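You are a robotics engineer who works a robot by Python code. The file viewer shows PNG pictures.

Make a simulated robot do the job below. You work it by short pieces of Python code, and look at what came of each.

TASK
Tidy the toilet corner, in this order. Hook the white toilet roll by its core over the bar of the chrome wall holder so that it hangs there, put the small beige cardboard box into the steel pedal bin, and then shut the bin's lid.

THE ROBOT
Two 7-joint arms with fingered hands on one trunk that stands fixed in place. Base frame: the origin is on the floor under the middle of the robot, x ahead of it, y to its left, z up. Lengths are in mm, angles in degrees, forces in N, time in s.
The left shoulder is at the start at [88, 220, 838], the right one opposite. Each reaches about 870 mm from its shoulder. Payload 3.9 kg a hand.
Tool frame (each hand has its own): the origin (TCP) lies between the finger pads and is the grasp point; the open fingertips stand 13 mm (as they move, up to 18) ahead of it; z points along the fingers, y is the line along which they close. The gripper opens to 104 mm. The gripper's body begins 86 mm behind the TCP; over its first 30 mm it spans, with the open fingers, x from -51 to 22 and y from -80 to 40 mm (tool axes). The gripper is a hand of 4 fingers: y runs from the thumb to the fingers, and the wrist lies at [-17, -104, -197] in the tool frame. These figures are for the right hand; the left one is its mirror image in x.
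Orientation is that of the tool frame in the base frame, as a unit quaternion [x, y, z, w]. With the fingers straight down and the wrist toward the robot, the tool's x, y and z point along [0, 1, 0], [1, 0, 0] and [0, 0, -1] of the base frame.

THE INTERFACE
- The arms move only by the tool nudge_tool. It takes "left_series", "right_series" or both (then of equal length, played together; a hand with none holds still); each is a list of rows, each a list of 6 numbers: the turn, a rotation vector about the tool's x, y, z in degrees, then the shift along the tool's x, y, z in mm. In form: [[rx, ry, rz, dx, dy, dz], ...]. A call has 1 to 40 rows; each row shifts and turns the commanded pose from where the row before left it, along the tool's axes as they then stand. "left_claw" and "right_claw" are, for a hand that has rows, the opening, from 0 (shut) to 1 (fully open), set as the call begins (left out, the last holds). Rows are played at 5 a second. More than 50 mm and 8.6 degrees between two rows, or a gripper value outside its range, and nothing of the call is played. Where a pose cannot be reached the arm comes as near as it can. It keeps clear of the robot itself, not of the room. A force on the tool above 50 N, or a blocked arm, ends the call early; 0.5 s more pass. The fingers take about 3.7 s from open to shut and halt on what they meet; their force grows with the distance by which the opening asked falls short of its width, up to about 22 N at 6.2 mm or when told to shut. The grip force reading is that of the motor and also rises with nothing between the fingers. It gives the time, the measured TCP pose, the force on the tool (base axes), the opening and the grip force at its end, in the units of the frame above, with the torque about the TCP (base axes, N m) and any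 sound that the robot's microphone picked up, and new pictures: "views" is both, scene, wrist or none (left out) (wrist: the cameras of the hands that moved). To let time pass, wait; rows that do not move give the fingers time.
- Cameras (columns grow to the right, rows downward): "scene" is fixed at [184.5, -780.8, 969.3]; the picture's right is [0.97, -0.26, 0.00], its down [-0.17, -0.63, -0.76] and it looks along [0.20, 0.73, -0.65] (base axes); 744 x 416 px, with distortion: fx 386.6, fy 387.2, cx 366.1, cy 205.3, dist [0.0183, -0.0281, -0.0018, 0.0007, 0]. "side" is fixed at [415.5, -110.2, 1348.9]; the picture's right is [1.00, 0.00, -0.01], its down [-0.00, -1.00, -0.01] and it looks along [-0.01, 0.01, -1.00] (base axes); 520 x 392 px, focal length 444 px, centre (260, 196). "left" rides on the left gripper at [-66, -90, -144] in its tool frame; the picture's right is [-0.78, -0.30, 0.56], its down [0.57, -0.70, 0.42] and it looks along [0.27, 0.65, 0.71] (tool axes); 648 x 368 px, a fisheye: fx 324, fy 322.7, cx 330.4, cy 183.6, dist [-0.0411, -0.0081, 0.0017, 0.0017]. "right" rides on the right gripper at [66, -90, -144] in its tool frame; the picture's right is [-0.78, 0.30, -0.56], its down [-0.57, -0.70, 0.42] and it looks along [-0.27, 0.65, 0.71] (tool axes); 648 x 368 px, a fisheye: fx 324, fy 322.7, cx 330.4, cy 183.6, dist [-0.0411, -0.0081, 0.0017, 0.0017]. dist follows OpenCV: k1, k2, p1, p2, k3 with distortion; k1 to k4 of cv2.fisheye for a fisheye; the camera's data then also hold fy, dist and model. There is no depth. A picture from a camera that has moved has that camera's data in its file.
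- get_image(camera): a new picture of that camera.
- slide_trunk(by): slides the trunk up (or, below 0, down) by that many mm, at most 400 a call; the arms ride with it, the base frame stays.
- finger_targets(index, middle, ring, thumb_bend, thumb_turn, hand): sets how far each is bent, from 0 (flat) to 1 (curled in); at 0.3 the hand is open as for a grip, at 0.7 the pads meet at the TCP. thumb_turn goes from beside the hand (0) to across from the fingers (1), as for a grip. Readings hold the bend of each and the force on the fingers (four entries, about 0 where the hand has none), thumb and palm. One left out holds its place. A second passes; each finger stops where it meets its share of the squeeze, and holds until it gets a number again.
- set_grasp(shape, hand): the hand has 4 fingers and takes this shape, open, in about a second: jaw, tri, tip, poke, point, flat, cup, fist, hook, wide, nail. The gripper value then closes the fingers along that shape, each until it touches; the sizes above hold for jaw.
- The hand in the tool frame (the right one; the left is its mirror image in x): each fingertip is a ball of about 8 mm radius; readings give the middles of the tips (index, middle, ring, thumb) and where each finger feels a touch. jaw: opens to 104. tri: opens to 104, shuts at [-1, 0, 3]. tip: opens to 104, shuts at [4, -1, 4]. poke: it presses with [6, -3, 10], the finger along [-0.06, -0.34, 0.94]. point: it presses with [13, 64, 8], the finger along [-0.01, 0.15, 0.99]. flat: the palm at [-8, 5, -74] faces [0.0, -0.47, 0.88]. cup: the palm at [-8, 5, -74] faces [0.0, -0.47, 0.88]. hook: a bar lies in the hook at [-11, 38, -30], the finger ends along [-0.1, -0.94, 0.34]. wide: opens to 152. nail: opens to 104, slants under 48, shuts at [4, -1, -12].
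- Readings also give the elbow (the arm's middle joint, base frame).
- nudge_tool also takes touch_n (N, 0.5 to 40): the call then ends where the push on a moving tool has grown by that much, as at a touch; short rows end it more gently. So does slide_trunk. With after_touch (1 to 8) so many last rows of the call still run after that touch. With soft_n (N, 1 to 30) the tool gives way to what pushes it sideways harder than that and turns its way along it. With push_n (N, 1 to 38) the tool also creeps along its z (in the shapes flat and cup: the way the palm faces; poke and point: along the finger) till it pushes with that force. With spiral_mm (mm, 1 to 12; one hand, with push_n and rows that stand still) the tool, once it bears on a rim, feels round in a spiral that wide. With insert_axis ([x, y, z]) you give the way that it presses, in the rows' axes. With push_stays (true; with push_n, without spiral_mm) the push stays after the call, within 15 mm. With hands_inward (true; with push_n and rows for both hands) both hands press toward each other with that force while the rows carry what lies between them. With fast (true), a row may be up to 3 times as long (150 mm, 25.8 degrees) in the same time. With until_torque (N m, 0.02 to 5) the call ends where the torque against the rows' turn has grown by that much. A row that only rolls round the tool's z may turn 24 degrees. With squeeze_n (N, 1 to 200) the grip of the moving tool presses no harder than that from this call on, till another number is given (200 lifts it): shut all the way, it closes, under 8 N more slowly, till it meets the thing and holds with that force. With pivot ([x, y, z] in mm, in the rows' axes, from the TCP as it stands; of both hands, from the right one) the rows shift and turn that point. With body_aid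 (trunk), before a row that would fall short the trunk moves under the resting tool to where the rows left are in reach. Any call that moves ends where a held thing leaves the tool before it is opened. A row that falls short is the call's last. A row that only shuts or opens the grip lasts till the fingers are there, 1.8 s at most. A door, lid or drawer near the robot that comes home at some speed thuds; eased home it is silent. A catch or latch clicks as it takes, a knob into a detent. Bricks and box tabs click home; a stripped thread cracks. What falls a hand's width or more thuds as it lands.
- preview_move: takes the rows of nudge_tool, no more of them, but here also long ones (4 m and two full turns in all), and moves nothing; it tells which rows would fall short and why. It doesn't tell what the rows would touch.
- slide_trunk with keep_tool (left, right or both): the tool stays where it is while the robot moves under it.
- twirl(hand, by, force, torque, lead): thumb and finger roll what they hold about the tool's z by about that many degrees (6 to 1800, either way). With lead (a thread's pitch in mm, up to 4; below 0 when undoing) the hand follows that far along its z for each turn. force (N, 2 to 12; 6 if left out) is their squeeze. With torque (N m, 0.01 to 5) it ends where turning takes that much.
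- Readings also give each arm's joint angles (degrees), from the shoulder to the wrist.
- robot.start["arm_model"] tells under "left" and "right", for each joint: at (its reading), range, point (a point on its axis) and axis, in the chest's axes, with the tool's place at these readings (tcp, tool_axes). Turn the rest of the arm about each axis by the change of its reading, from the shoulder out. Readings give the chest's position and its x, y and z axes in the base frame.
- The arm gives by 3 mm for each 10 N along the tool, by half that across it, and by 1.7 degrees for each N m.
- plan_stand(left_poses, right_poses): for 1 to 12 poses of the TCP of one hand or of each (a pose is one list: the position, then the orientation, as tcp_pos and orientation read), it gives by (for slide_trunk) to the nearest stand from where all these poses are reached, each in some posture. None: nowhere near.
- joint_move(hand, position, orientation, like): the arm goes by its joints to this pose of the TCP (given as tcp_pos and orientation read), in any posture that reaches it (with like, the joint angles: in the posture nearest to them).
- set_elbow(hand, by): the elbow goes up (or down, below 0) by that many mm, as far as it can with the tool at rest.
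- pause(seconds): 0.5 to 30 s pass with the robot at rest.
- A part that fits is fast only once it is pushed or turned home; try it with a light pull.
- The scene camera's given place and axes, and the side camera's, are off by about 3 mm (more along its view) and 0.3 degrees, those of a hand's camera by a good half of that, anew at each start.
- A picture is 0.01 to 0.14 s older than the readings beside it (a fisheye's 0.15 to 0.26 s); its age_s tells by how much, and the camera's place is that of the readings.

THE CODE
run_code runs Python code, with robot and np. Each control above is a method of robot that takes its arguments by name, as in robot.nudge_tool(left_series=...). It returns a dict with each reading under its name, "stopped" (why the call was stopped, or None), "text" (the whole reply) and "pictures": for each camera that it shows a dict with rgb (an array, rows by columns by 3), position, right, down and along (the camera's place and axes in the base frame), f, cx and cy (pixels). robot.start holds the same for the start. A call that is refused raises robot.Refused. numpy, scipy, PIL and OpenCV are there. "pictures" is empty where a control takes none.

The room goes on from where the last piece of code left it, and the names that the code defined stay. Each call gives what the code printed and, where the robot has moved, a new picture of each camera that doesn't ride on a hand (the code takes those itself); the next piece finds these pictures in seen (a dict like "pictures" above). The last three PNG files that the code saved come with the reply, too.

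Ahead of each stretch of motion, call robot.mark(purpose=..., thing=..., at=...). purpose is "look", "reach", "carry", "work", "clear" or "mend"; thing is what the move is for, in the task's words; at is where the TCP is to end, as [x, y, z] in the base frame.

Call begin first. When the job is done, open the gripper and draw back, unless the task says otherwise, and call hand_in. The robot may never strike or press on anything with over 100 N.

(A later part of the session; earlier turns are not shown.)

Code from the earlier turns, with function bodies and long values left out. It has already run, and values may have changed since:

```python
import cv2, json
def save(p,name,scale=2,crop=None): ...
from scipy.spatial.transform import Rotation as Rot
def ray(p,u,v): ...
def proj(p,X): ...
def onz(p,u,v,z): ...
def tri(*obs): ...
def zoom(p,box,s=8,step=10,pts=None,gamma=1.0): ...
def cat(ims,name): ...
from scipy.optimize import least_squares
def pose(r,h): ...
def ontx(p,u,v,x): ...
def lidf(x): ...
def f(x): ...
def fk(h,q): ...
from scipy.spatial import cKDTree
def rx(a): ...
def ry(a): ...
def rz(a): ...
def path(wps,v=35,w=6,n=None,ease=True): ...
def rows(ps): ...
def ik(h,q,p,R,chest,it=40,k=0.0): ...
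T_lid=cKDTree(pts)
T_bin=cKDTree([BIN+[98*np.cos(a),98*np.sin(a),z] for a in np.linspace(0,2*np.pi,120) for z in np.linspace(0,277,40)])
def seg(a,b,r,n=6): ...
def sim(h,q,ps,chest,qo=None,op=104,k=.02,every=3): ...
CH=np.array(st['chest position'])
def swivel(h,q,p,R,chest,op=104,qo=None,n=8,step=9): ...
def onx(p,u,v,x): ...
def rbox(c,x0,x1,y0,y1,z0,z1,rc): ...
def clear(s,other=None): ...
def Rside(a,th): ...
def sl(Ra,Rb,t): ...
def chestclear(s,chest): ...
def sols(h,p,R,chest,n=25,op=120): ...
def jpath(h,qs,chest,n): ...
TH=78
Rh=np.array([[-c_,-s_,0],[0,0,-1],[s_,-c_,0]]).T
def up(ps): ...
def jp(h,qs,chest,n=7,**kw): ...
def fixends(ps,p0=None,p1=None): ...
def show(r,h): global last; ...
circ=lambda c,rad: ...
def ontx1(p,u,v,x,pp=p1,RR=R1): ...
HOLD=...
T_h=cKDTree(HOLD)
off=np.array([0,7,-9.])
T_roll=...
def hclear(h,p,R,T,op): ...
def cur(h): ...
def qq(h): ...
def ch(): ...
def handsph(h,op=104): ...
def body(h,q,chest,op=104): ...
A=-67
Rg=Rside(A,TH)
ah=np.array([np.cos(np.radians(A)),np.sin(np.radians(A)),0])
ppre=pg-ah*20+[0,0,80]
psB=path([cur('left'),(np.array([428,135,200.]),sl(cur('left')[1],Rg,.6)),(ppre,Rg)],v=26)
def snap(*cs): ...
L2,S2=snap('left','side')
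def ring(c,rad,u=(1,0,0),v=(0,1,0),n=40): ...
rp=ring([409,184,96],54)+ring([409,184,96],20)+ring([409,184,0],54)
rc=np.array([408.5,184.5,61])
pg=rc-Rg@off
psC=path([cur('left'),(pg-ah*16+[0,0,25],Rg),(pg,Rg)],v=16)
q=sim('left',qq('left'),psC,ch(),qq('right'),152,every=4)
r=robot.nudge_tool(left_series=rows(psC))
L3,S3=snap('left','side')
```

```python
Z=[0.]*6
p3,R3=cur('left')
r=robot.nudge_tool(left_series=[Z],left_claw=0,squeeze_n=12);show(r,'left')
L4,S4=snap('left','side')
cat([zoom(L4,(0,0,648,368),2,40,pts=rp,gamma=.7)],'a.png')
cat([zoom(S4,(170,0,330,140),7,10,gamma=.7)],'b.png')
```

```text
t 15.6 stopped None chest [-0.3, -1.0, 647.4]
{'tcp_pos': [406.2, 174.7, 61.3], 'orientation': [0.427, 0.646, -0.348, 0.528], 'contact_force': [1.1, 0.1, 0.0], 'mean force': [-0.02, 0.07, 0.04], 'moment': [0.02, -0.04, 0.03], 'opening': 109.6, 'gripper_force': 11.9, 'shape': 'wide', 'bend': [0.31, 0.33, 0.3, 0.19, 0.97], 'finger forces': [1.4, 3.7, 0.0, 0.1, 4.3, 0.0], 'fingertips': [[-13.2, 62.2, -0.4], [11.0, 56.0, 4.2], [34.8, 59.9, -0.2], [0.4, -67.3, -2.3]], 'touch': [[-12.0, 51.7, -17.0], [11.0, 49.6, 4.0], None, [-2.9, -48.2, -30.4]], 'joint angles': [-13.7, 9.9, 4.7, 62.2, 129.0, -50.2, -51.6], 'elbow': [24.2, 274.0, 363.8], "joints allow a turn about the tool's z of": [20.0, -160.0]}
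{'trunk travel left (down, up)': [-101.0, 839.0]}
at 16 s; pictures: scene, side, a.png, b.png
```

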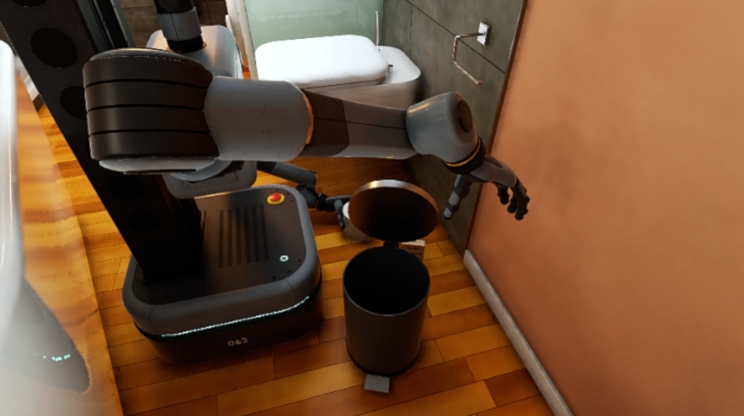

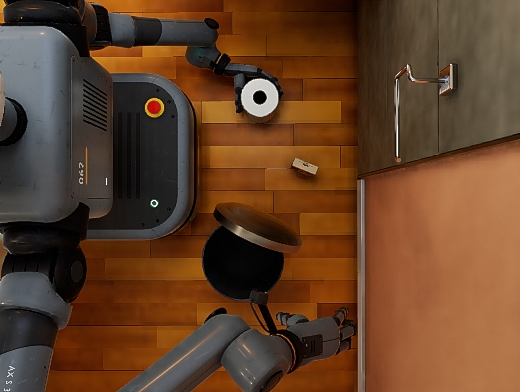

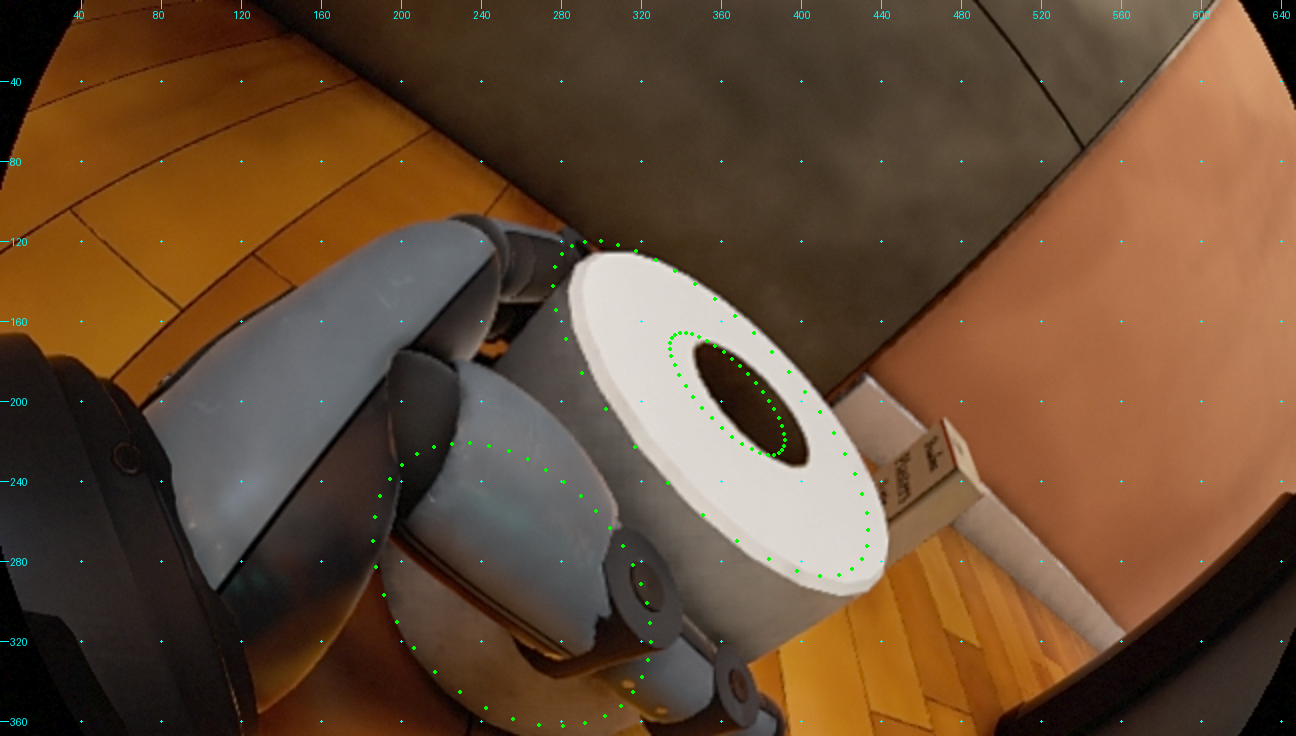

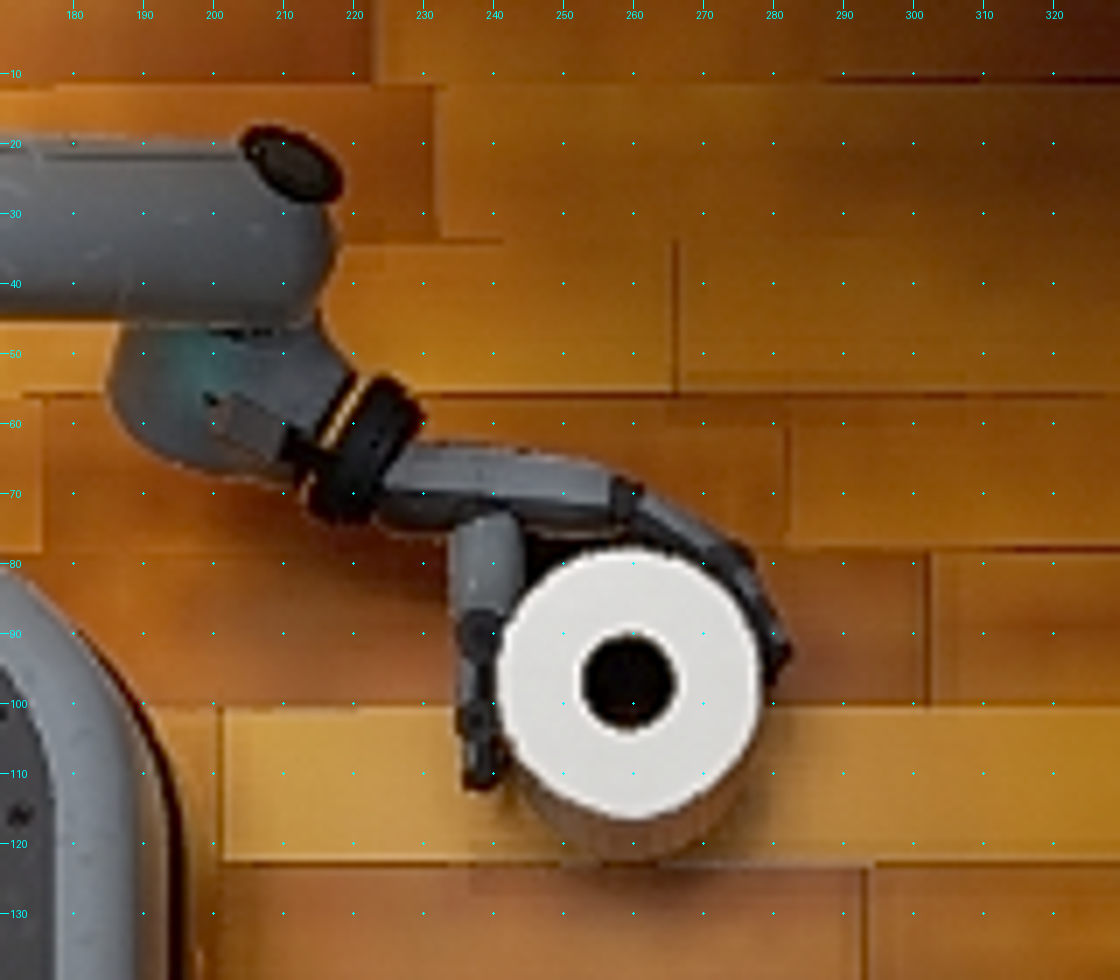

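```python
r=robot.get_image(camera='left');print(r['text'])
qh,e=ik('left',[50,20,-65,100,5,-66,-115],np.array([630,-115,604.]),Rh,CH,40,0);print(qh,e)
Rup=Rside(-78,TH)
pup=np.array([440,80,170.])
psD=path([cur('left'),(pg+[3,-8,35],Rg),(pup,Rup)],v=22)
q=sim('left',qq('left'),psD,ch(),qq('right'),120,every=3)
for dz in (45,90,135,180):print(clear(body('left',q,ch()+[0,0,dz],120)))
psE=path([(pup+[0,0,180],Rup),(np.array([545,-50,510.]),sl(Rup,Rh,.6)),(np.array([634,-115,604.]),Rh)])
for k in (0,.03):
    q2=sim('left',q,psE,CH,qq('right'),120,k,every=3)
for p,Rm,q_ in jpath('left',[q,qh],CH,6):print(p.round(),q_.round(),Rm[:,2].round(2),Rm[:,1].round(2))
```

```text
taken
[  49.40271079   13.65915118  -66.49016462   92.5017611     0.66027724  -75.12430664 -107.83431018] 2.662256827657568e-13
0 [406. 175.  61.] [-14.   9.   6.  63. 127. -51. -51.] 0.0 elb [ 25. 269. 364.] {'base': 39, 'wc': 68, 'floor': 16}
3 [410. 160. 105.] [-21.   8.   3.  81. 119. -43. -40.] 0.0 elb [-15. 262. 371.] {'base': 38, 'wc': 77, 'floor': 60}
6 [424. 121. 145.] [-22.  11.  -4.  91. 111. -38. -29.] 0.0 elb [-20. 270. 374.] {'base': 38, 'wc': 71, 'floor': 100}
9 [440.  80. 170.] [-20.  13. -10.  95. 105. -35. -20.] 0.0 elb [ -6. 278. 372.] {'base': 34, 'wc': 95}
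{'base': 66, 'wc': 83}
{'base': 75, 'wc': 70}
{'base': 97, 'wc': 69}
{'wc': 69}
0 [440.  80. 350.] [-19.  12. -10.  95. 105. -35. -21.] 0.0 elb [ -6. 277. 553.] {'wc': 69}
3 [451.  64. 369.] [-20.  13. -13.  99. 102. -28. -10.] 0.0 elb [-10. 276. 554.] {'wc': 86}
6 [474.  32. 407.] [-20.  14. -26. 106.  72.  -9.  33.] 0.0 elb [-11. 275. 554.] {}
9 [499.  -0. 447.] [-28. -16. -20. 108.  42. -22.  51.] 0.0 elb [-26. 127. 570.] {}
12 [525. -31. 485.] [-27. -22. -29. 103.  -5. -17. 105.] 0.0 elb [-16.  96. 580.] {}
15 [555. -58. 521.] [-20. -22. -34.  96. -42. -24. 161.] 0.0 elb [ 15.  97. 572.] {'lid': 93, 'wall': 99}
18 [586. -83. 556.] [-12. -22. -34.  93. -46. -38. 171.] 63.9 elb [ 47.  99. 567.] {'lid': 88, 'wall': 89, 'hold': 91}
21 [ 618. -105.  589.] [  1. -22. -27.  88. -46. -52. 171.] 142.6 elb [ 99. 101. 566.] {'lid': 109, 'wall': 57, 'hold': 38}
24 [ 634. -115.  604.] [ 10. -22. -22.  85. -45. -61. 171.] 181.8 elb [139. 101. 573.] {'wall': 30, 'hold': 0}
0 [440.  80. 350.] [-20.  12.  -9.  95. 105. -35. -21.] 0.0 elb [ -6. 276. 553.] {'wc': 70}
3 [451.  64. 369.] [-20.  12. -13.  99. 101. -28. -10.] 0.0 elb [-11. 272. 553.] {'wc': 89}
6 [474.  32. 407.] [-20.  14. -26. 106.  72.  -9.  34.] 0.0 elb [-10. 275. 554.] {}
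9 [499.  -0. 447.] [-27. -12. -23. 108.  37. -19.  59.] 0.0 elb [-27. 147. 564.] {}
12 [525. -31. 485.] [-26. -20. -30. 102. -10. -16. 113.] 0.0 elb [-15. 106. 575.] {}
15 [555. -58. 521.] [-19. -21. -34.  96. -43. -25. 163.] 0.0 elb [ 16. 103. 569.] {'lid': 93, 'wall': 99}
18 [586. -83. 556.] [-12. -22. -34.  93. -46. -38. 171.] 63.9 elb [ 47.  99. 567.] {'lid': 88, 'wall': 89, 'hold': 91}
21 [ 618. -105.  589.] [  1. -22. -27.  88. -46. -52. 171.] 142.6 elb [ 99. 101. 566.] {'lid': 109, 'wall': 57, 'hold': 38}
24 [ 634. -115.  604.] [ 10. -22. -22.  85. -45. -61. 171.] 181.8 elb [139. 101. 573.] {'wall': 30, 'hold': 0}
[440.  80. 351.] [-20.  13. -10.  95. 105. -35. -20.] [ 0.2  -0.96 -0.21] [0.98 0.21 0.  ]
[449. -20. 358.] [ -6.  13. -21.  95.  84. -43. -38.] [-0.06 -0.78 -0.62] [ 0.83 -0.39  0.41]
[472. -64. 362.] [  8.  13. -32.  94.  63. -51. -55.] [ 0.07 -0.41 -0.91] [ 0.25 -0.88  0.41]
[526. -76. 393.] [ 22.  13. -44.  94.  42. -59. -73.] [ 0.49 -0.11 -0.86] [-0.32 -0.95 -0.06]
[593. -86. 476.] [ 36.  13. -55.  93.  22. -67. -90.] [ 0.87 -0.05 -0.49] [-0.43 -0.57 -0.7 ]
[ 630. -115.  604.] [  49.   14.  -66.   93.    1.  -75. -108.] [ 0.98 -0.21  0.  ] [ 0.  0. -1.]
at 16 s; pictures: none, as the robot has not moved
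```

```python
robot.mark(purpose='carry',thing='white toilet roll',at=[640.,25.,600.])
ps=path([cur('left'),(cur('left')[0]+[2,-6,30],Rg)],v=8)
r=robot.nudge_tool(left_series=rows(ps));show(r,'left')
L5,S5=snap('left','side')
cat([zoom(L4,(200,90,480,368),3,20,gamma=.7),zoom(L5,(200,90,480,368),3,20,gamma=.7)],'a.png')
```

```text
t 17.0 stopped None chest [-0.2, -0.9, 647.4]
{'tcp_pos': [409.5, 167.2, 91.4], 'orientation': [0.431, 0.647, -0.348, 0.523], 'contact_force': [-0.4, 0.4, -0.3], 'moment': [0.01, -0.01, -0.03], 'opening': 99.5, 'gripper_force': 12.0, 'shape': 'wide', 'bend': [0.33, 0.4, 0.32, 0.4, 0.98], 'finger forces': [8.5, 6.0, 0.0, 0.1, 14.1, 0.0], 'fingertips': [[-12.1, 55.8, 3.9], [11.0, 47.0, 5.0], [35.3, 58.0, 1.1], [1.1, -59.3, 1.1]], 'touch': [[-12.1, 44.0, -13.4], [11.5, 40.9, 3.9], None, [-1.9, -46.0, -30.4]], 'joint angles': [-19.0, 11.6, 0.6, 75.0, 127.1, -43.5, -45.4], 'elbow': [-5.0, 279.3, 373.8], "joints allow a turn about the tool's z of": [40.0, -180.0]}
{'trunk travel left (down, up)': [-101.0, 839.0]}
at 17 s; pictures: scene, side, a.png
```

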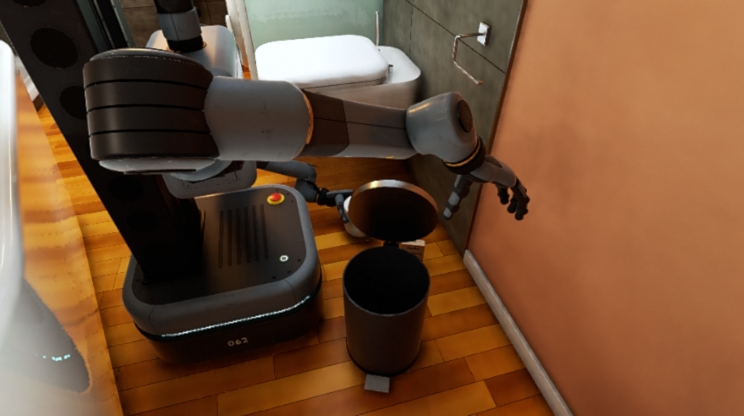

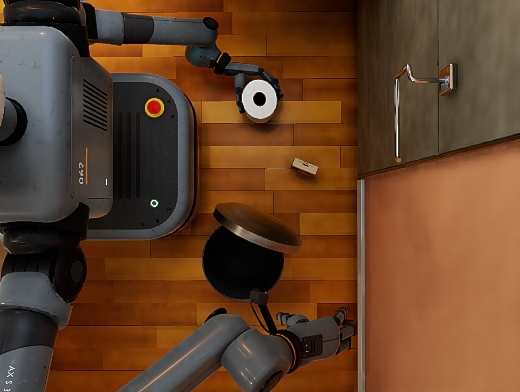

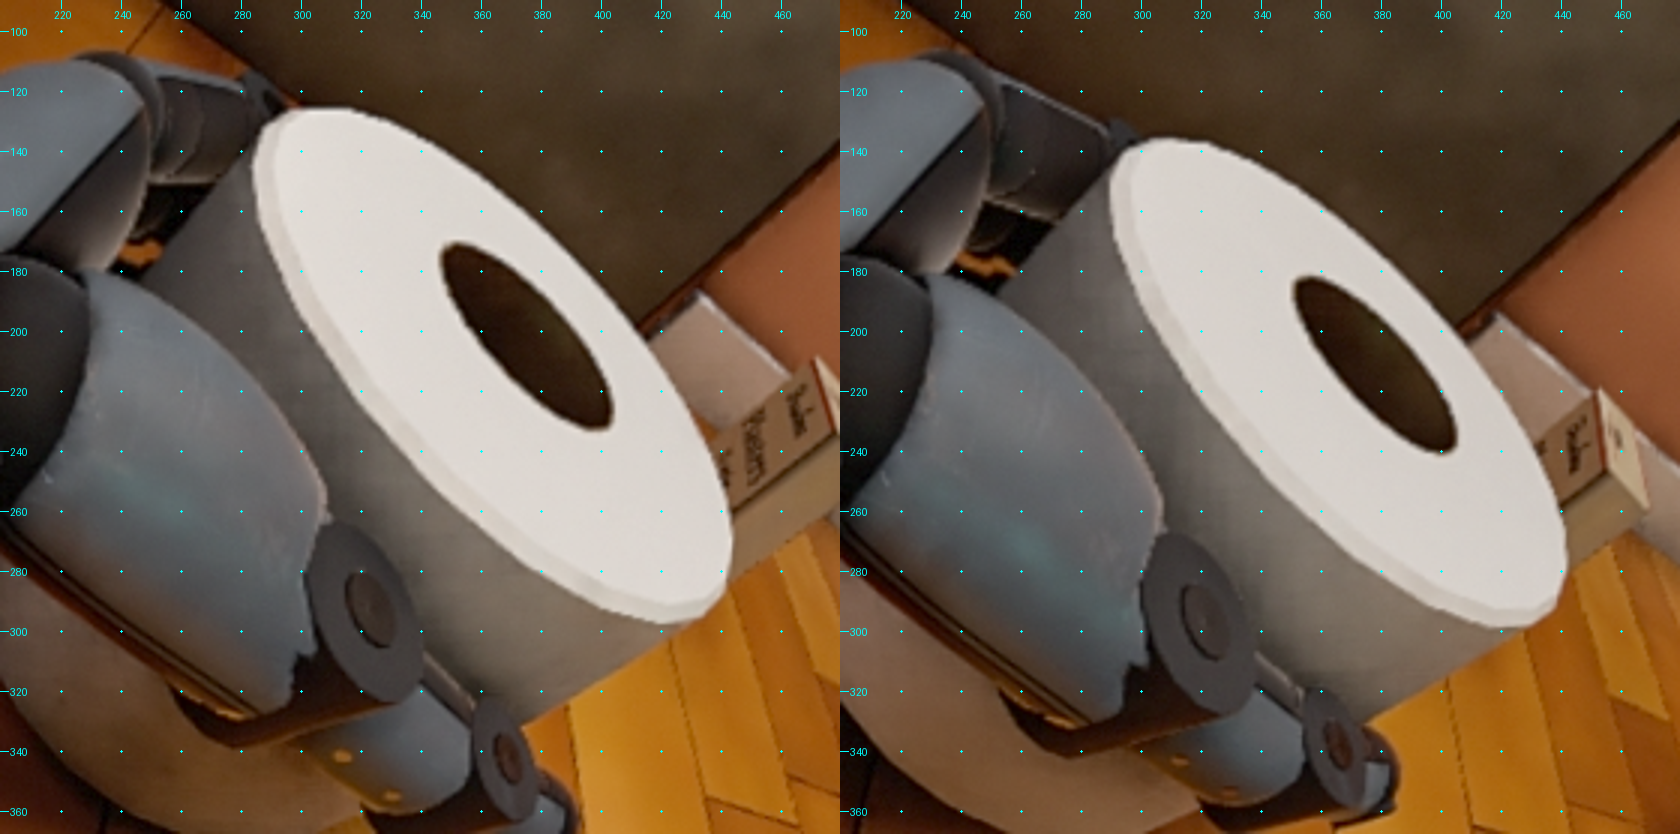

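```python
def rollfit(p,pt,Rt,x0=None,dbg=None,seed=(335,190)):
    g=cv2.GaussianBlur(p['rgb'],(3,3),0).astype(float).min(2)
    v=g[seed[1],seed[0]]
    m=(g>v*.72).astype(np.uint8)
    n,lab=cv2.connectedComponents(m);m=(lab==lab[seed[1],seed[0]]).astype(np.uint8)
    cs,hi=cv2.findContours(m,cv2.RETR_CCOMP,cv2.CHAIN_APPROX_NONE)
    cs=sorted(cs,key=cv2.contourArea,reverse=True)
    rays=[np.array([Rt.T@ray(p,float(u),float(v))[1] for u,v in c[::3,0]]) for c in cs[:2]];o=Rt.T@(p['position']-pt)
    def f(x):
        nrm=np.array([-1,x[3],x[4]]);nrm/=np.linalg.norm(nrm);out=[]
        def rad(d,c):
            X=o+d*(((c-o)@nrm)/(d@nrm))[:,None];return np.linalg.norm(X-c,axis=1)
        return np.r_[np.minimum(rad(rays[0],x[:3])-52.5,rad(rays[0],x[:3]-2*nrm)-54.5),rad(rays[1],x[:3])-x[5]]
    s=least_squares(f,[-35,0,-10,0,-.2,20],loss='soft_l1',f_scale=.5);x=s.x
    nrm=np.array([-1,x[3],x[4]]);nrm/=np.linalg.norm(nrm)
    print('face',x[:3].round(1),'n',nrm.round(3),'core r',x[5].round(1),'res',np.median(np.abs(s.fun)).round(2),'base',(pt+Rt@x[:3]).round(1),(Rt@nrm).round(3))
    return x[:3],nrm
rollfit(L3,p3,R3,seed=(320,190));rollfit(L4,p3,R3);rollfit(L5,*cur('left'))
r=robot.pause(seconds=1);show(r,'left')
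L6,=snap('left');fc,fn=rollfit(L6,*cur('left'))
```

```text
face [-34.1   5.4 -13.4] n [-0.981  0.004 -0.194] core r 21.6 res 0.27 base [408.7 182.4  97.1] [ 0.006 -0.003  1.   ]
face [-36.   2. -11.] n [-0.98   0.007 -0.197] core r 21.5 res 0.27 base [406.7 178.5  98.5] [0.007 0.001 1.   ]
face [-32.5   1.6  -2.2] n [-0.983  0.036 -0.181] core r 21.6 res 0.43 base [412.8 163.5 123.6] [ 0.044 -0.013  0.999]
t 18.0 stopped None chest [-0.2, -0.9, 647.4]
{'tcp_pos': [409.4, 167.5, 91.0], 'orientation': [0.431, 0.647, -0.348, 0.523], 'contact_force': [0.5, 0.8, -0.9], 'mean force': [-0.18, -0.27, -1.01], 'moment': [0.01, 0.05, 0.03], 'opening': 85.7, 'gripper_force': 12.0, 'shape': 'wide', 'bend': [0.34, 0.4, 0.32, 0.4, 0.98], 'finger forces': [7.4, 5.5, 0.0, 0.1, 12.9, 0.1], 'fingertips': [[-12.0, 54.4, 4.1], [11.0, 47.0, 5.0], [35.3, 58.0, 1.1], [0.8, -56.7, 1.4]], 'touch': [[-12.0, 43.5, -14.2], [10.6, 41.0, 3.7], None, [-2.3, -45.1, -30.5]], 'joint angles': [-19.0, 11.6, 0.7, 74.8, 127.2, -43.6, -45.5], 'elbow': [-5.0, 279.3, 373.8]}
{'trunk travel left (down, up)': [-101.0, 839.0]}
face [-31.9   3.4  -0.7] n [-0.98   0.043 -0.193] core r 21.8 res 0.38 base [414.8 163.3 122.4] [0.046 0.    0.999]
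at 18 s; pictures: scene, side
```

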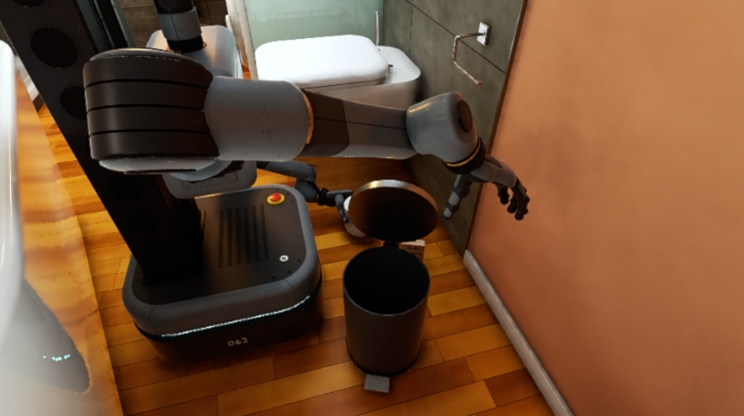

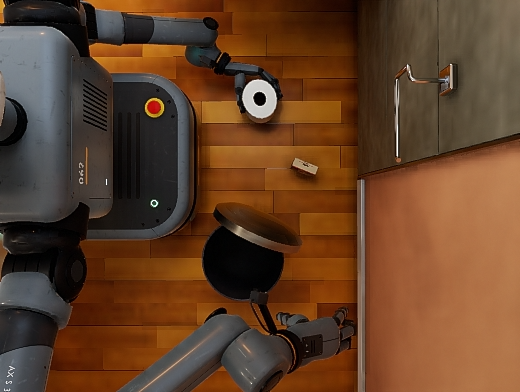

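```python
S6=seen['side']
cat([zoom(S3,(225,60,295,130),8,10,gamma=.7),zoom(S5,(225,60,295,130),8,10,gamma=.7),zoom(S6,(225,60,295,130),8,10,gamma=.7)],'b.png')
cat([zoom(L5,(200,90,480,368),3,20,gamma=.7),zoom(L6,(200,90,480,368),3,20,gamma=.7)],'a.png')
```

```text
at 18 s; pictures: b.png, a.png
```

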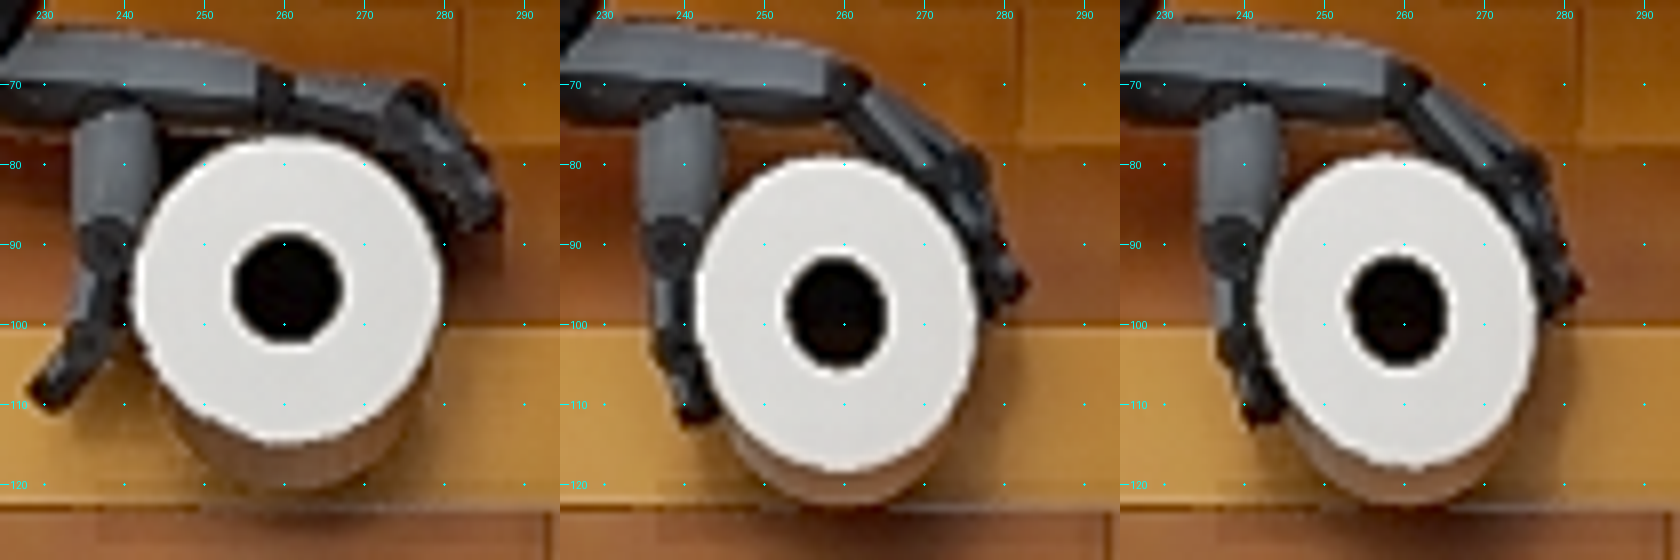

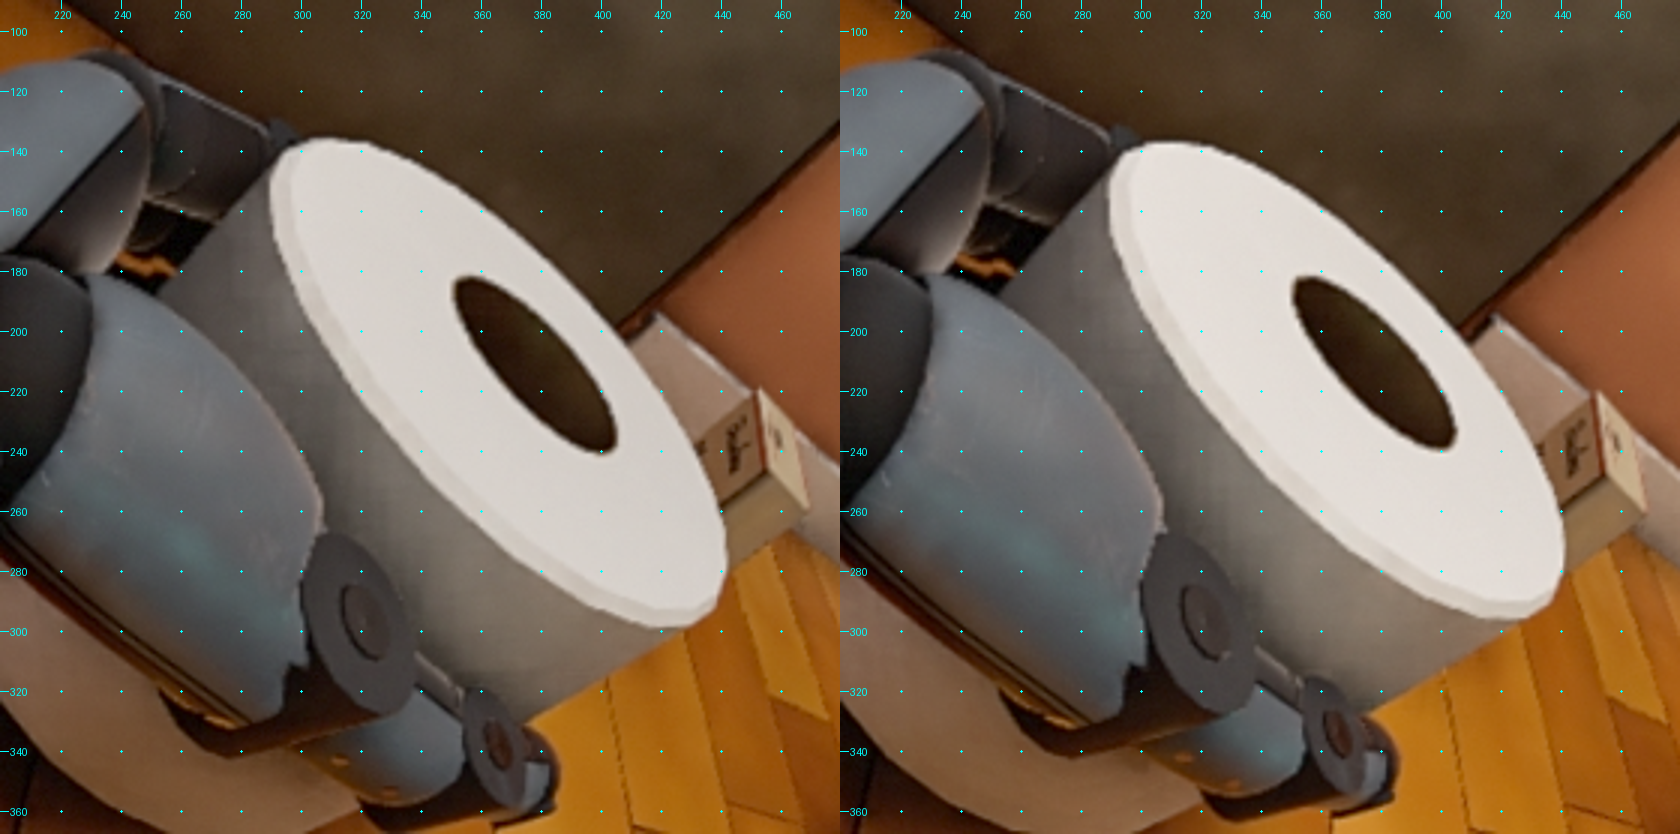

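```python
def withroll(s,p,R):
    return np.vstack([s,[np.r_[p+R@np.array([x,0,-3+.2*x]),56] for x in (-10,15,40)]])
qup=np.array([-14,13,-14,92,100,-43,-33.])
pup,Rup=fk('left',qup)[:2];pup=pup+ch();print(pup,Rup.round(2))
pup=np.array([445,60,190.])
psD=path([cur('left'),(pup,Rup)],v=22,w=5)
q=sim('left',qq('left'),psD,ch(),qq('right'),120,every=2)
T_box=cKDTree([[534+t*.92,-16-t*.38,z] for t in np.linspace(-35,35,10) for z in np.linspace(0,105,10)])
print('box',[int((T_box.query(withroll(np.zeros((0,4)),p,R)[:,:3])[0]-56-13).min()) for p,R in psD],[hclear('left',p,R,T_box,110)-13 for p,R in psD])
for dz in (45,90,135,180):print(clear(body('left',q,ch()+[0,0,dz],120)))
Rmid=fk('left',(q+qh)/2)[1]
for w_ in (.6,1):
  psE=path([(pup+[0,0,180],Rup),(np.array([535,-55,440.]),sl(sl(Rup,Rh,.5),Rmid,w_)),(np.array([634,-115,604.]),Rh)])
  for k in (0,.03):
    print(w_,k);q2=sim('left',q,psE,CH,qq('right'),120,k,every=4)
  print([clear(withroll(np.zeros((0,4)),p,R)) for p,R in psE[::2]])
```

```text
[422.4594594   30.79484502 157.23957495] [[ 0.22  0.97 -0.01]
 [ 0.36 -0.1  -0.93]
 [-0.91  0.2  -0.37]]
0 [409. 168.  91.] [-19.  11.   2.  75. 125. -44. -44.] 0.0 elb [ -3. 274. 370.] {'base': 46, 'wc': 75, 'floor': 46}
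2 [416. 148. 109.] [-19.  11.   0.  80. 119. -44. -41.] 0.0 elb [ -4. 275. 371.] {'base': 47, 'wc': 70, 'floor': 67}
4 [425. 121. 134.] [-18.  13.  -4.  86. 113. -43. -37.] 0.0 elb [  0. 283. 371.] {'base': 51, 'wc': 63, 'floor': 97}
6 [434.  93. 159.] [-16.  16.  -8.  92. 108. -42. -32.] 0.0 elb [ 11. 294. 372.] {'base': 55, 'wc': 68}
8 [443.  66. 185.] [-13.  18. -13.  96. 102. -42. -27.] 0.0 elb [ 28. 306. 372.] {'base': 64, 'wc': 73}
9 [445.  60. 190.] [-12.  19. -13.  96. 101. -42. -26.] 0.0 elb [ 32. 308. 372.] {'base': 66, 'wc': 70}
box [127, 121, 107, 93, 80, 66, 53, 41, 32, 29] [171, 164, 146, 131, 117, 104, 92, 81, 74, 72]
{'base': 100, 'wc': 53}
{'wc': 50}
{'wc': 50}
{'wc': 50}
0.6 0
0 [445.  60. 370.] [-12.  19. -13.  96. 101. -42. -26.] 0.0 elb [ 32. 308. 553.] {'wc': 50}
4 [465.  34. 385.] [ -7.  19. -16.  96.  97. -42. -28.] 0.0 elb [ 60. 307. 551.] {'wc': 47}
8 [506. -19. 417.] [  6.  18. -22.  94.  90. -44. -32.] 0.0 elb [127. 301. 555.] {'wall': 98, 'wc': 56}
12 [550. -74. 453.] [ 19.  15. -27.  87.  85. -45. -36.] 0.0 elb [197. 278. 572.] {'wall': 61, 'wc': 71, 'hold': 85}
16 [ 584. -113.  484.] [ 27.  11. -27.  80.  86. -45. -35.] 0.0 elb [233. 250. 586.] {'wall': 28, 'wc': 101, 'hold': 49}
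20 [ 607. -137.  510.] [ 29.   6. -24.  75.  88. -40. -28.] 0.0 elb [239. 225. 589.] {'wall': 0, 'hold': 35}
24 [ 623. -149.  532.] [ 25.   1. -22.  77.  86. -29. -10.] 0.0 elb [218. 205. 577.] {'wall': -17, 'hold': 28}
28 [ 632. -152.  552.] [ 15. -10. -21.  82.  59. -17.  29.] 0.0 elb [167. 154. 562.] {'wall': -12, 'hold': 33}
32 [ 636. -146.  569.] [  7. -22. -21.  72. -43.  -4. 143.] 21.0 elb [126. 102. 570.] {'lid': 74, 'wall': -9, 'hold': 52}
36 [ 637. -135.  584.] [  4. -22. -25.  78. -54. -27. 171.] 79.5 elb [111. 101. 568.] {'lid': 73, 'wall': 10, 'hold': 69}
40 [ 635. -123.  597.] [  6. -22. -25.  83. -48. -48. 171.] 147.8 elb [119. 101. 569.] {'lid': 106, 'wall': 27, 'hold': 28}
44 [ 634. -116.  603.] [ 10. -22. -22.  85. -46. -60. 171.] 178.7 elb [137. 101. 573.] {'wall': 30, 'hold': 1}
45 [ 634. -115.  604.] [ 10. -22. -22.  85. -45. -61. 171.] 181.8 elb [139. 101. 573.] {'wall': 30, 'hold': 0}
0.6 0.03
0 [445.  60. 370.] [-12.  18. -13.  96. 101. -43. -26.] 0.0 elb [ 32. 307. 553.] {'wc': 50}
4 [465.  34. 385.] [ -7.  18. -16.  96.  97. -43. -28.] 0.0 elb [ 59. 305. 551.] {'wc': 49}
8 [506. -19. 417.] [  6.  18. -22.  94.  90. -44. -32.] 0.0 elb [127. 301. 555.] {'wall': 98, 'wc': 56}
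12 [550. -74. 453.] [ 20.  16. -28.  87.  86. -45. -35.] 0.0 elb [199. 282. 573.] {'wall': 61, 'wc': 69, 'hold': 85}
16 [ 584. -113.  484.] [ 28.  12. -29.  80.  88. -43. -35.] 0.0 elb [237. 256. 590.] {'wall': 28, 'wc': 98, 'hold': 49}
20 [ 607. -137.  510.] [ 30.   8. -26.  75.  91. -38. -28.] 0.0 elb [244. 234. 592.] {'wall': 0, 'hold': 35}
24 [ 623. -149.  532.] [ 26.   5. -26.  77.  91. -26. -10.] 0.0 elb [226. 220. 581.] {'wall': -17, 'hold': 28}
28 [ 632. -152.  552.] [ 17.  -6. -26.  82.  56. -12.  37.] 0.0 elb [176. 173. 561.] {'wall': -12, 'hold': 33}
32 [ 636. -146.  569.] [  7. -22. -21.  72. -45.  -4. 145.] 19.3 elb [127. 102. 570.] {'lid': 73, 'wall': -8, 'hold': 51}
36 [ 637. -135.  584.] [  4. -22. -25.  78. -54. -27. 171.] 79.5 elb [111. 101. 568.] {'lid': 73, 'wall': 10, 'hold': 69}
40 [ 635. -123.  597.] [  6. -22. -25.  83. -48. -48. 171.] 147.8 elb [119. 101. 569.] {'lid': 106, 'wall': 27, 'hold': 28}
44 [ 634. -116.  603.] [ 10. -22. -22.  85. -46. -60. 171.] 178.7 elb [137. 101. 573.] {'wall': 30, 'hold': 1}
45 [ 634. -115.  604.] [ 10. -22. -22.  85. -45. -61. 171.] 181.8 elb [139. 101. 573.] {'wall': 30, 'hold': 0}
[{}, {}, {}, {}, {'lid': 97, 'wall': 109}, {'lid': 86, 'wall': 81}, {'lid': 81, 'wall': 58}, {'lid': 81, 'wall': 39, 'hold': 101}, {'lid': 83, 'wall': 25, 'hold': 90}, {'lid': 90, 'wall': 14, 'hold': 82}, {'lid': 100, 'wall': 6, 'hold': 76}, {'wall': 2, 'hold': 70}, {'wall': 1, 'hold': 65}, {'wall': 3, 'hold': 60}, {'wall': 6, 'hold': 54}, {'wall': 5, 'hold': 48}, {'wall': 3, 'hold': 40}, {'wall': 2, 'hold': 33}, {'wall': 3, 'hold': 25}, {'wall': 4, 'hold': 17}, {'wall': 6, 'hold': 10}, {'wall': 7, 'hold': 5}, {'wall': 8, 'hold': 3}]
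1 0
0 [445.  60. 370.] [-12.  19. -13.  96. 101. -42. -26.] 0.0 elb [ 32. 308. 553.] {'wc': 50}
4 [451.  51. 373.] [ -9.  19. -15.  96.  99. -44. -30.] 0.0 elb [ 48. 311. 553.] {'wc': 44}
8 [465.  31. 381.] [ -3.  21. -19.  96.  94. -46. -37.] 0.0 elb [ 81. 318. 555.] {'wc': 37}
12 [483.   6. 392.] [  5.  23. -24.  96.  86. -49. -44.] 0.0 elb [125. 322. 561.] {'wc': 43}
16 [501. -18. 405.] [ 14.  24. -31.  97.  77. -51. -49.] 0.0 elb [168. 322. 573.] {'lid': 102, 'wc': 47}
20 [519. -39. 422.] [ 22.  25. -39.  98.  67. -54. -53.] 0.0 elb [209. 316. 589.] {'lid': 80, 'wc': 57, 'hold': 100}
24 [538. -58. 444.] [ 31.  24. -46.  99.  56. -58. -57.] 0.0 elb [247. 305. 609.] {'lid': 69, 'wc': 80, 'hold': 87}
28 [557. -73. 470.] [ 40.  23. -54.  99.  47. -63. -61.] 0.0 elb [281. 290. 632.] {'lid': 71, 'wall': 107, 'wc': 108, 'hold': 88}
32 [576. -86. 501.] [ 48.  22. -62.  98.  38. -68. -66.] 0.0 elb [309. 273. 658.] {'lid': 76, 'wall': 85, 'hold': 62}
36 [596. -97. 535.] [ 55.  21. -70.  97.  29. -71. -73.] 0.0 elb [331. 259. 685.] {'lid': 88, 'wall': 70, 'hold': 25}
40 [ 616. -107.  570.] [ 62.  21. -77.  96.  22. -72. -81.] 0.0 elb [347. 250. 712.] {'lid': 106, 'wall': 61, 'hold': 43}
44 [ 629. -113.  595.] [ 66.  22. -82.  95.  16. -72. -87.] 0.0 elb [356. 248. 731.] {'wall': 57, 'hold': 67}
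47 [ 634. -115.  604.] [ 68.  23. -84.  95.  14. -71. -89.] 0.0 elb [359. 248. 738.] {'wall': 52, 'hold': 74}
1 0.03
0 [445.  60. 370.] [-12.  18. -13.  96. 101. -43. -26.] 0.0 elb [ 32. 307. 553.] {'wc': 50}
4 [451.  51. 373.] [-10.  19. -14.  96.  98. -44. -30.] 0.0 elb [ 47. 308. 552.] {'wc': 47}
8 [465.  31. 381.] [ -3.  21. -18.  96.  93. -47. -37.] 0.0 elb [ 80. 315. 554.] {'wc': 39}
12 [483.   6. 392.] [  5.  23. -25.  96.  86. -48. -44.] 0.0 elb [125. 323. 562.] {'wc': 42}
16 [501. -18. 405.] [ 15.  26. -33.  97.  78. -50. -49.] 0.0 elb [171. 328. 577.] {'lid': 102, 'wc': 46}
20 [519. -39. 422.] [ 24.  27. -42.  98.  69. -52. -52.] 0.0 elb [217. 326. 598.] {'lid': 80, 'wc': 60, 'hold': 100}
24 [538. -58. 444.] [ 34.  28. -51.  99.  59. -54. -54.] 0.0 elb [259. 318. 624.] {'lid': 69, 'wc': 88, 'hold': 87}
28 [557. -73. 470.] [ 44.  27. -60.  99.  50. -58. -57.] 0.0 elb [297. 303. 655.] {'lid': 71, 'wall': 107, 'hold': 88}
32 [576. -86. 501.] [ 54.  26. -69.  99.  42. -63. -61.] 0.0 elb [327. 285. 688.] {'lid': 76, 'wall': 85, 'hold': 62}
36 [596. -97. 535.] [ 63.  25. -77.  98.  34. -67. -66.] 0.0 elb [349. 266. 721.] {'lid': 88, 'wall': 70, 'hold': 25}
40 [ 616. -107.  570.] [ 70.  24. -85.  97.  27. -69. -74.] 0.0 elb [362. 252. 750.] {'lid': 106, 'wall': 61, 'hold': 43}
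44 [ 629. -113.  595.] [ 74.  24. -89.  96.  21. -69. -80.] 0.0 elb [368. 247. 767.] {'wall': 57, 'hold': 67}
47 [ 634. -115.  604.] [ 74.  24. -90.  96.  18. -69. -83.] 0.0 elb [369. 246. 771.] {'wall': 52, 'hold': 74}
[{}, {}, {}, {}, {}, {}, {'lid': 104}, {'lid': 97}, {'lid': 91, 'wall': 101}, {'lid': 87, 'wall': 90}, {'lid': 84, 'wall': 80}, {'lid': 83, 'wall': 71}, {'lid': 83, 'wall': 64, 'hold': 106}, {'lid': 86, 'wall': 57, 'hold': 92}, {'lid': 90, 'wall': 50, 'hold': 79}, {'lid': 96, 'wall': 45, 'hold': 69}, {'lid': 104, 'wall': 39, 'hold': 61}, {'wall': 34, 'hold': 54}, {'wall': 30, 'hold': 42}, {'wall': 25, 'hold': 27}, {'wall': 20, 'hold': 14}, {'wall': 15, 'hold': 6}, {'wall': 12, 'hold': 3}, {'wall': 9, 'hold': 2}]
at 18 s; pictures: none, as the robot has not moved
```

```python
def quick(h,q,ps,chest,op=120,k=.025,roll=False):
    mn={};q6=-999;emax=0
    for p,R in ps:
        q,e=ik(h,q,p,R,chest,12,k);b=body(h,q,chest,op)
        if roll:b=withroll(b,p,R)
        for kk,v in clear(b).items():mn[kk]=min(mn.get(kk,999),v)
        q6=max(q6,q[5]);emax=max(emax,e)
    rot=np.linalg.norm(np.array(rows(ps))[:,:3],axis=1).sum()
    return q.round(),round(q6),round(emax),mn,round(rot),len(ps)
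pE=np.array([628,-122,604.])
Rup=Rside(-80,68)@rz(-6);pup=np.array([440,75,180.])
print(Rup.round(2))
psD=path([cur('left'),(pup,Rup)],v=22,w=5)
o=quick('left',qq('left'),psD,ch());print(o);q=o[0]
for via in ([500,0,520.],[490,20,560.],[510,-30,520.]):
  for w_ in (.3,.5,.7):
    psE=path([(pup+[0,0,180],Rup),(np.array(via),sl(sl(Rup,Rh,.5),Rmid,w_)),(pE,Rh)])
    print(via,w_,quick('left',q,psE,CH))
```

```text
[[-0.17  0.97  0.16]
 [ 0.35  0.21 -0.91]
 [-0.92 -0.1  -0.37]]
(array([-17.,  30., -30., 107.,  66., -13.,  29.]), -9, 0, {'base': 42, 'wc': 60, 'floor': 46}, 16, 9)
[500, 0, 520.0] 0.3 (array([  9., -22., -23.,  85., -46., -61., 171.]), -13, 186, {'wc': 65, 'hold': 7, 'wall': 38}, 121, 31)
[500, 0, 520.0] 0.5 (array([  9., -22., -23.,  85., -46., -61., 171.]), -13, 186, {'wc': 65, 'hold': 7, 'wall': 38}, 180, 38)
[500, 0, 520.0] 0.7 (array([  9., -22., -23.,  85., -46., -61., 171.]), -13, 299, {'wc': 65, 'wall': 38, 'hold': 6}, 246, 51)
[490, 20, 560.0] 0.3 (array([  9., -22., -23.,  85., -46., -61., 171.]), -13, 186, {'wc': 65, 'hold': 7, 'wall': 38}, 121, 31)
[490, 20, 560.0] 0.5 (array([  9., -22., -23.,  85., -46., -61., 171.]), -13, 186, {'wc': 65, 'hold': 7, 'wall': 38}, 179, 38)
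[490, 20, 560.0] 0.7 (array([  9., -22., -23.,  85., -46., -61., 171.]), -13, 296, {'wc': 65, 'wall': 38, 'hold': 6}, 246, 51)
[510, -30, 520.0] 0.3 (array([  9., -22., -23.,  85., -46., -61., 171.]), -13, 186, {'wc': 65, 'hold': 7, 'wall': 38}, 122, 30)
[510, -30, 520.0] 0.5 (array([  9., -22., -23.,  85., -46., -61., 171.]), -13, 186, {'wc': 65, 'hold': 7, 'wall': 38}, 183, 37)
[510, -30, 520.0] 0.7 (array([  9., -22., -23.,  85., -46., -61., 171.]), -13, 333, {'wc': 65, 'wall': 38, 'hold': 6}, 246, 51)
at 18 s; pictures: none, as the robot has not moved
```

```python
def clear_f(s):
    c=s[:,:3];r=s[:,3]
    return np.array([(T_lid.query(c)[0]-r).min(),(T_bin.query(c)[0]-r).min(),(698-c[:,0]-r).min(),(rbox(c,-230,232,-212,212,0,245,90)-r).min(),
      (np.minimum.reduce([rbox(c,150,800,372,740,390,497,70),rbox(c,210,800,390,720,280,390,90),rbox(c,300,800,410,700,100,280,90)])-r).min(),(T_h.query(c)[0]-4-r).min()])
pE=np.array([625,-125,602.])
qh,e=ik('left',[58,20,-72,95,8,-72,-98],pE,Rh,CH,40,0)
qup=np.array([-15,14,-11,94,104,-42,-30.])
def bez(P,t):return (1-t)**3*P[0]+3*(1-t)**2*t*P[1]+3*(1-t)*t*t*P[2]+t**3*P[3]
ts=np.linspace(0,1,11)
def cost(x):
    Pq=[qup,x[:7],x[7:],qh];out=[];prev=None
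    for t in ts:
        q=bez(Pq,t);p,R,_,_=fk('left',q);p=p+CH
        if prev is not None: out+=list((p-prev[0])/35)+list(Rot.from_matrix(prev[1].T@R).as_rotvec(degrees=True)/10)+list((q-prev[2])/12)
        prev=(p,R,q)
        out+=list(np.maximum(0,np.array([60,60,45,50,45,50])-clear_f(body('left',q,CH,115)))/6)+[max(0,q[5]+40)/2,max(0,p[0]-626)/2]
    return np.array(out)
s=least_squares(cost,np.r_[qup+(qh-qup)/3,qup+(qh-qup)*2/3],diff_step=1e-3,max_nfev=25)
Pq=[qup,s.x[:7],s.x[7:],qh]
wps=[]
for t in np.linspace(0,1,7):
    q=bez(Pq,t);p,R,_,_=fk('left',q);wps.append((p+CH,R));print((p+CH).round(),q.round(),R[:,2].round(2),R[:,1].round(2))
psE=path(wps,v=30,w=6.3)
pup,Rup=wps[0][0]-[0,0,181],wps[0][1]
psD=path([cur('left'),(pup,Rup)],v=24,w=5)
o=quick('left',qq('left'),psD,ch());print(o)
print('box',[int((T_box.query(withroll(np.zeros((0,4)),p,R)[:,:3])[0]-56-13).min()) for p,R in psD])
for k in (0,.02,.05):print(quick('left',o[0],psE,CH,k=k))
allp=psD[::2]+[(p-[0,0,181],R) for p,R in psE]
print(len(allp));print(robot.preview_move(left_series=rows(allp[:41]))['text'])
```

```text
[439.  57. 360.] [-15.  14. -11.  94. 104. -42. -30.] [ 0.06 -0.95 -0.31] [0.98 0.   0.18]
[475.  19. 389.] [ -2.  17. -17.  97.  86. -49. -40.] [-0.06 -0.74 -0.66] [ 0.75 -0.47  0.46]
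[502. -23. 415.] [ 10.  18. -27.  99.  69. -56. -49.] [ 0.05 -0.44 -0.9 ] [ 0.3  -0.85  0.43]
[526. -60. 445.] [ 23.  18. -38. 101.  52. -63. -60.] [ 0.34 -0.17 -0.92] [-0.16 -0.98  0.12]
[552. -90. 485.] [ 35.  17. -51. 100.  36. -68. -71.] [ 0.68 -0.03 -0.73] [-0.43 -0.83 -0.36]
[ 584. -113.  536.] [ 46.  16. -64.  98.  21. -72. -84.] [ 0.92 -0.06 -0.38] [-0.36 -0.46 -0.81]
[ 625. -125.  602.] [ 58.  17. -75.  93.   7. -75. -98.] [ 0.98 -0.21 -0.  ] [ 0.  0. -1.]
(array([-15.,  16., -12.,  94., 106., -40., -31.]), -40, 0, {'base': 45, 'wc': 71, 'floor': 46}, 25, 9)
box [127, 119, 104, 88, 73, 57, 42, 29, 25]
(array([ 68.,  21., -84.,  95.,  14., -73., -89.]), -41, 0, {'wc': 39, 'lid': 57, 'hold': 43, 'wall': 61}, 232, 47)
(array([ 72.,  22., -88.,  95.,  16., -71., -85.]), -41, 0, {'wc': 41, 'lid': 57, 'hold': 43, 'wall': 61}, 232, 47)
(array([ 74.,  22., -90.,  96.,  18., -71., -83.]), -41, 0, {'wc': 43, 'lid': 57, 'hold': 43, 'wall': 61}, 232, 47)
52
every row is in reach
left fingertips at the last pose, as now bent (base frame): [[557.0, -131.0, 295.0], [566.0, -146.0, 312.0], [563.0, -171.0, 318.0], [602.0, -82.0, 386.0]]
at 18 s; pictures: scene, side
```

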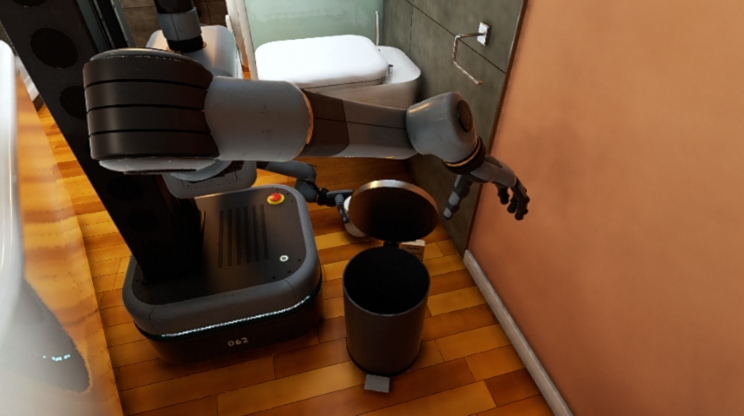

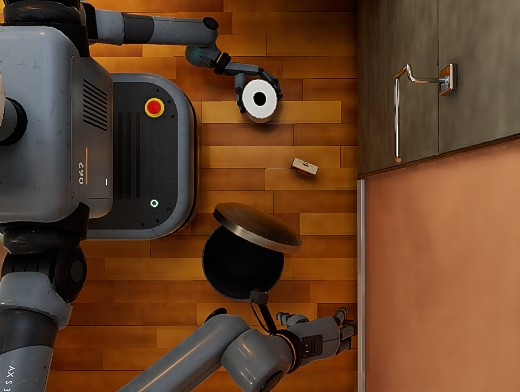

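```python
robot.mark(purpose='carry',thing='white toilet roll',at=[640.,25.,600.])
psD=path([cur('left'),(np.array([422,120,145.]),sl(cur('left')[1],Rup,.45)),(pup+[0,0,8],Rup)],v=22,w=5)
r=robot.nudge_tool(left_series=rows(psD),squeeze_n=8);show(r,'left')
print([clear(body('left',qq('left'),ch()+[0,0,dz],120)) for dz in (45,90,135,180)])
if r['stopped'] is None and r['left_finger forces'][4]>4:
    r=robot.slide_trunk(by=180);show(r,'left')
L7,S7=snap('left','side')
cat([zoom(L7,(200,90,480,368),3,20,gamma=.7),zoom(S7,(220,70,330,170),8,10,gamma=.7)],'a.png')
```

```text
t 20.3 stopped None chest [0.3, 0.3, 647.2]
{'tcp_pos': [437.5, 57.1, 185.8], 'orientation': [0.607, 0.533, -0.362, 0.465], 'contact_force': [0.8, -0.5, -0.4], 'moment': [0.01, -0.02, -0.01], 'opening': 89.2, 'gripper_force': 8.1, 'shape': 'wide', 'bend': [0.31, 0.39, 0.32, 0.37, 0.98], 'finger forces': [7.0, 4.5, 0.1, 0.1, 12.1, 0.0], 'fingertips': [[-13.1, 58.1, 3.4], [11.0, 47.0, 5.0], [35.3, 58.0, 1.1], [1.7, -58.9, 1.2]], 'touch': [[-11.8, 35.0, -36.5], [11.2, 42.3, 3.7], None, [-2.1, -45.2, -30.2]], 'joint angles': [-13.2, 23.1, -17.7, 95.5, 114.4, -34.8, -32.2], 'elbow': [29.4, 326.9, 380.0], "joints allow a turn about the tool's z of": [150.0, -10.0]}
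{'trunk travel left (down, up)': [-101.0, 839.0]}
[{'base': 93, 'wc': 45}, {'base': 104, 'wc': 40}, {'wc': 40}, {'wc': 40}]
t 23.1 stopped None chest [0.5, 0.2, 827.3]
{'tcp_pos': [439.5, 58.8, 365.4], 'orientation': [0.607, 0.533, -0.361, 0.466], 'contact_force': [0.4, -0.6, -0.2], 'moment': [-0.02, 0.02, 0.01], 'opening': 89.3, 'gripper_force': 8.2, 'shape': 'wide', 'bend': [0.31, 0.39, 0.32, 0.37, 0.98], 'finger forces': [6.3, 4.6, 0.0, 0.0, 11.5, 0.1], 'fingertips': [[-12.1, 57.0, 3.0], [11.0, 47.0, 5.0], [35.3, 58.0, 1.1], [1.7, -58.9, 1.2]], 'touch': [[-11.6, 35.1, -37.6], [11.0, 41.5, 4.4], None, [-1.6, -45.7, -30.4]], 'joint angles': [-13.0, 23.8, -18.3, 95.5, 115.7, -34.2, -32.9], 'elbow': [29.1, 332.7, 562.5]}
{'trunk travel left (down, up)': [-281.0, 659.0]}
at 23 s; pictures: scene, side, a.png
```

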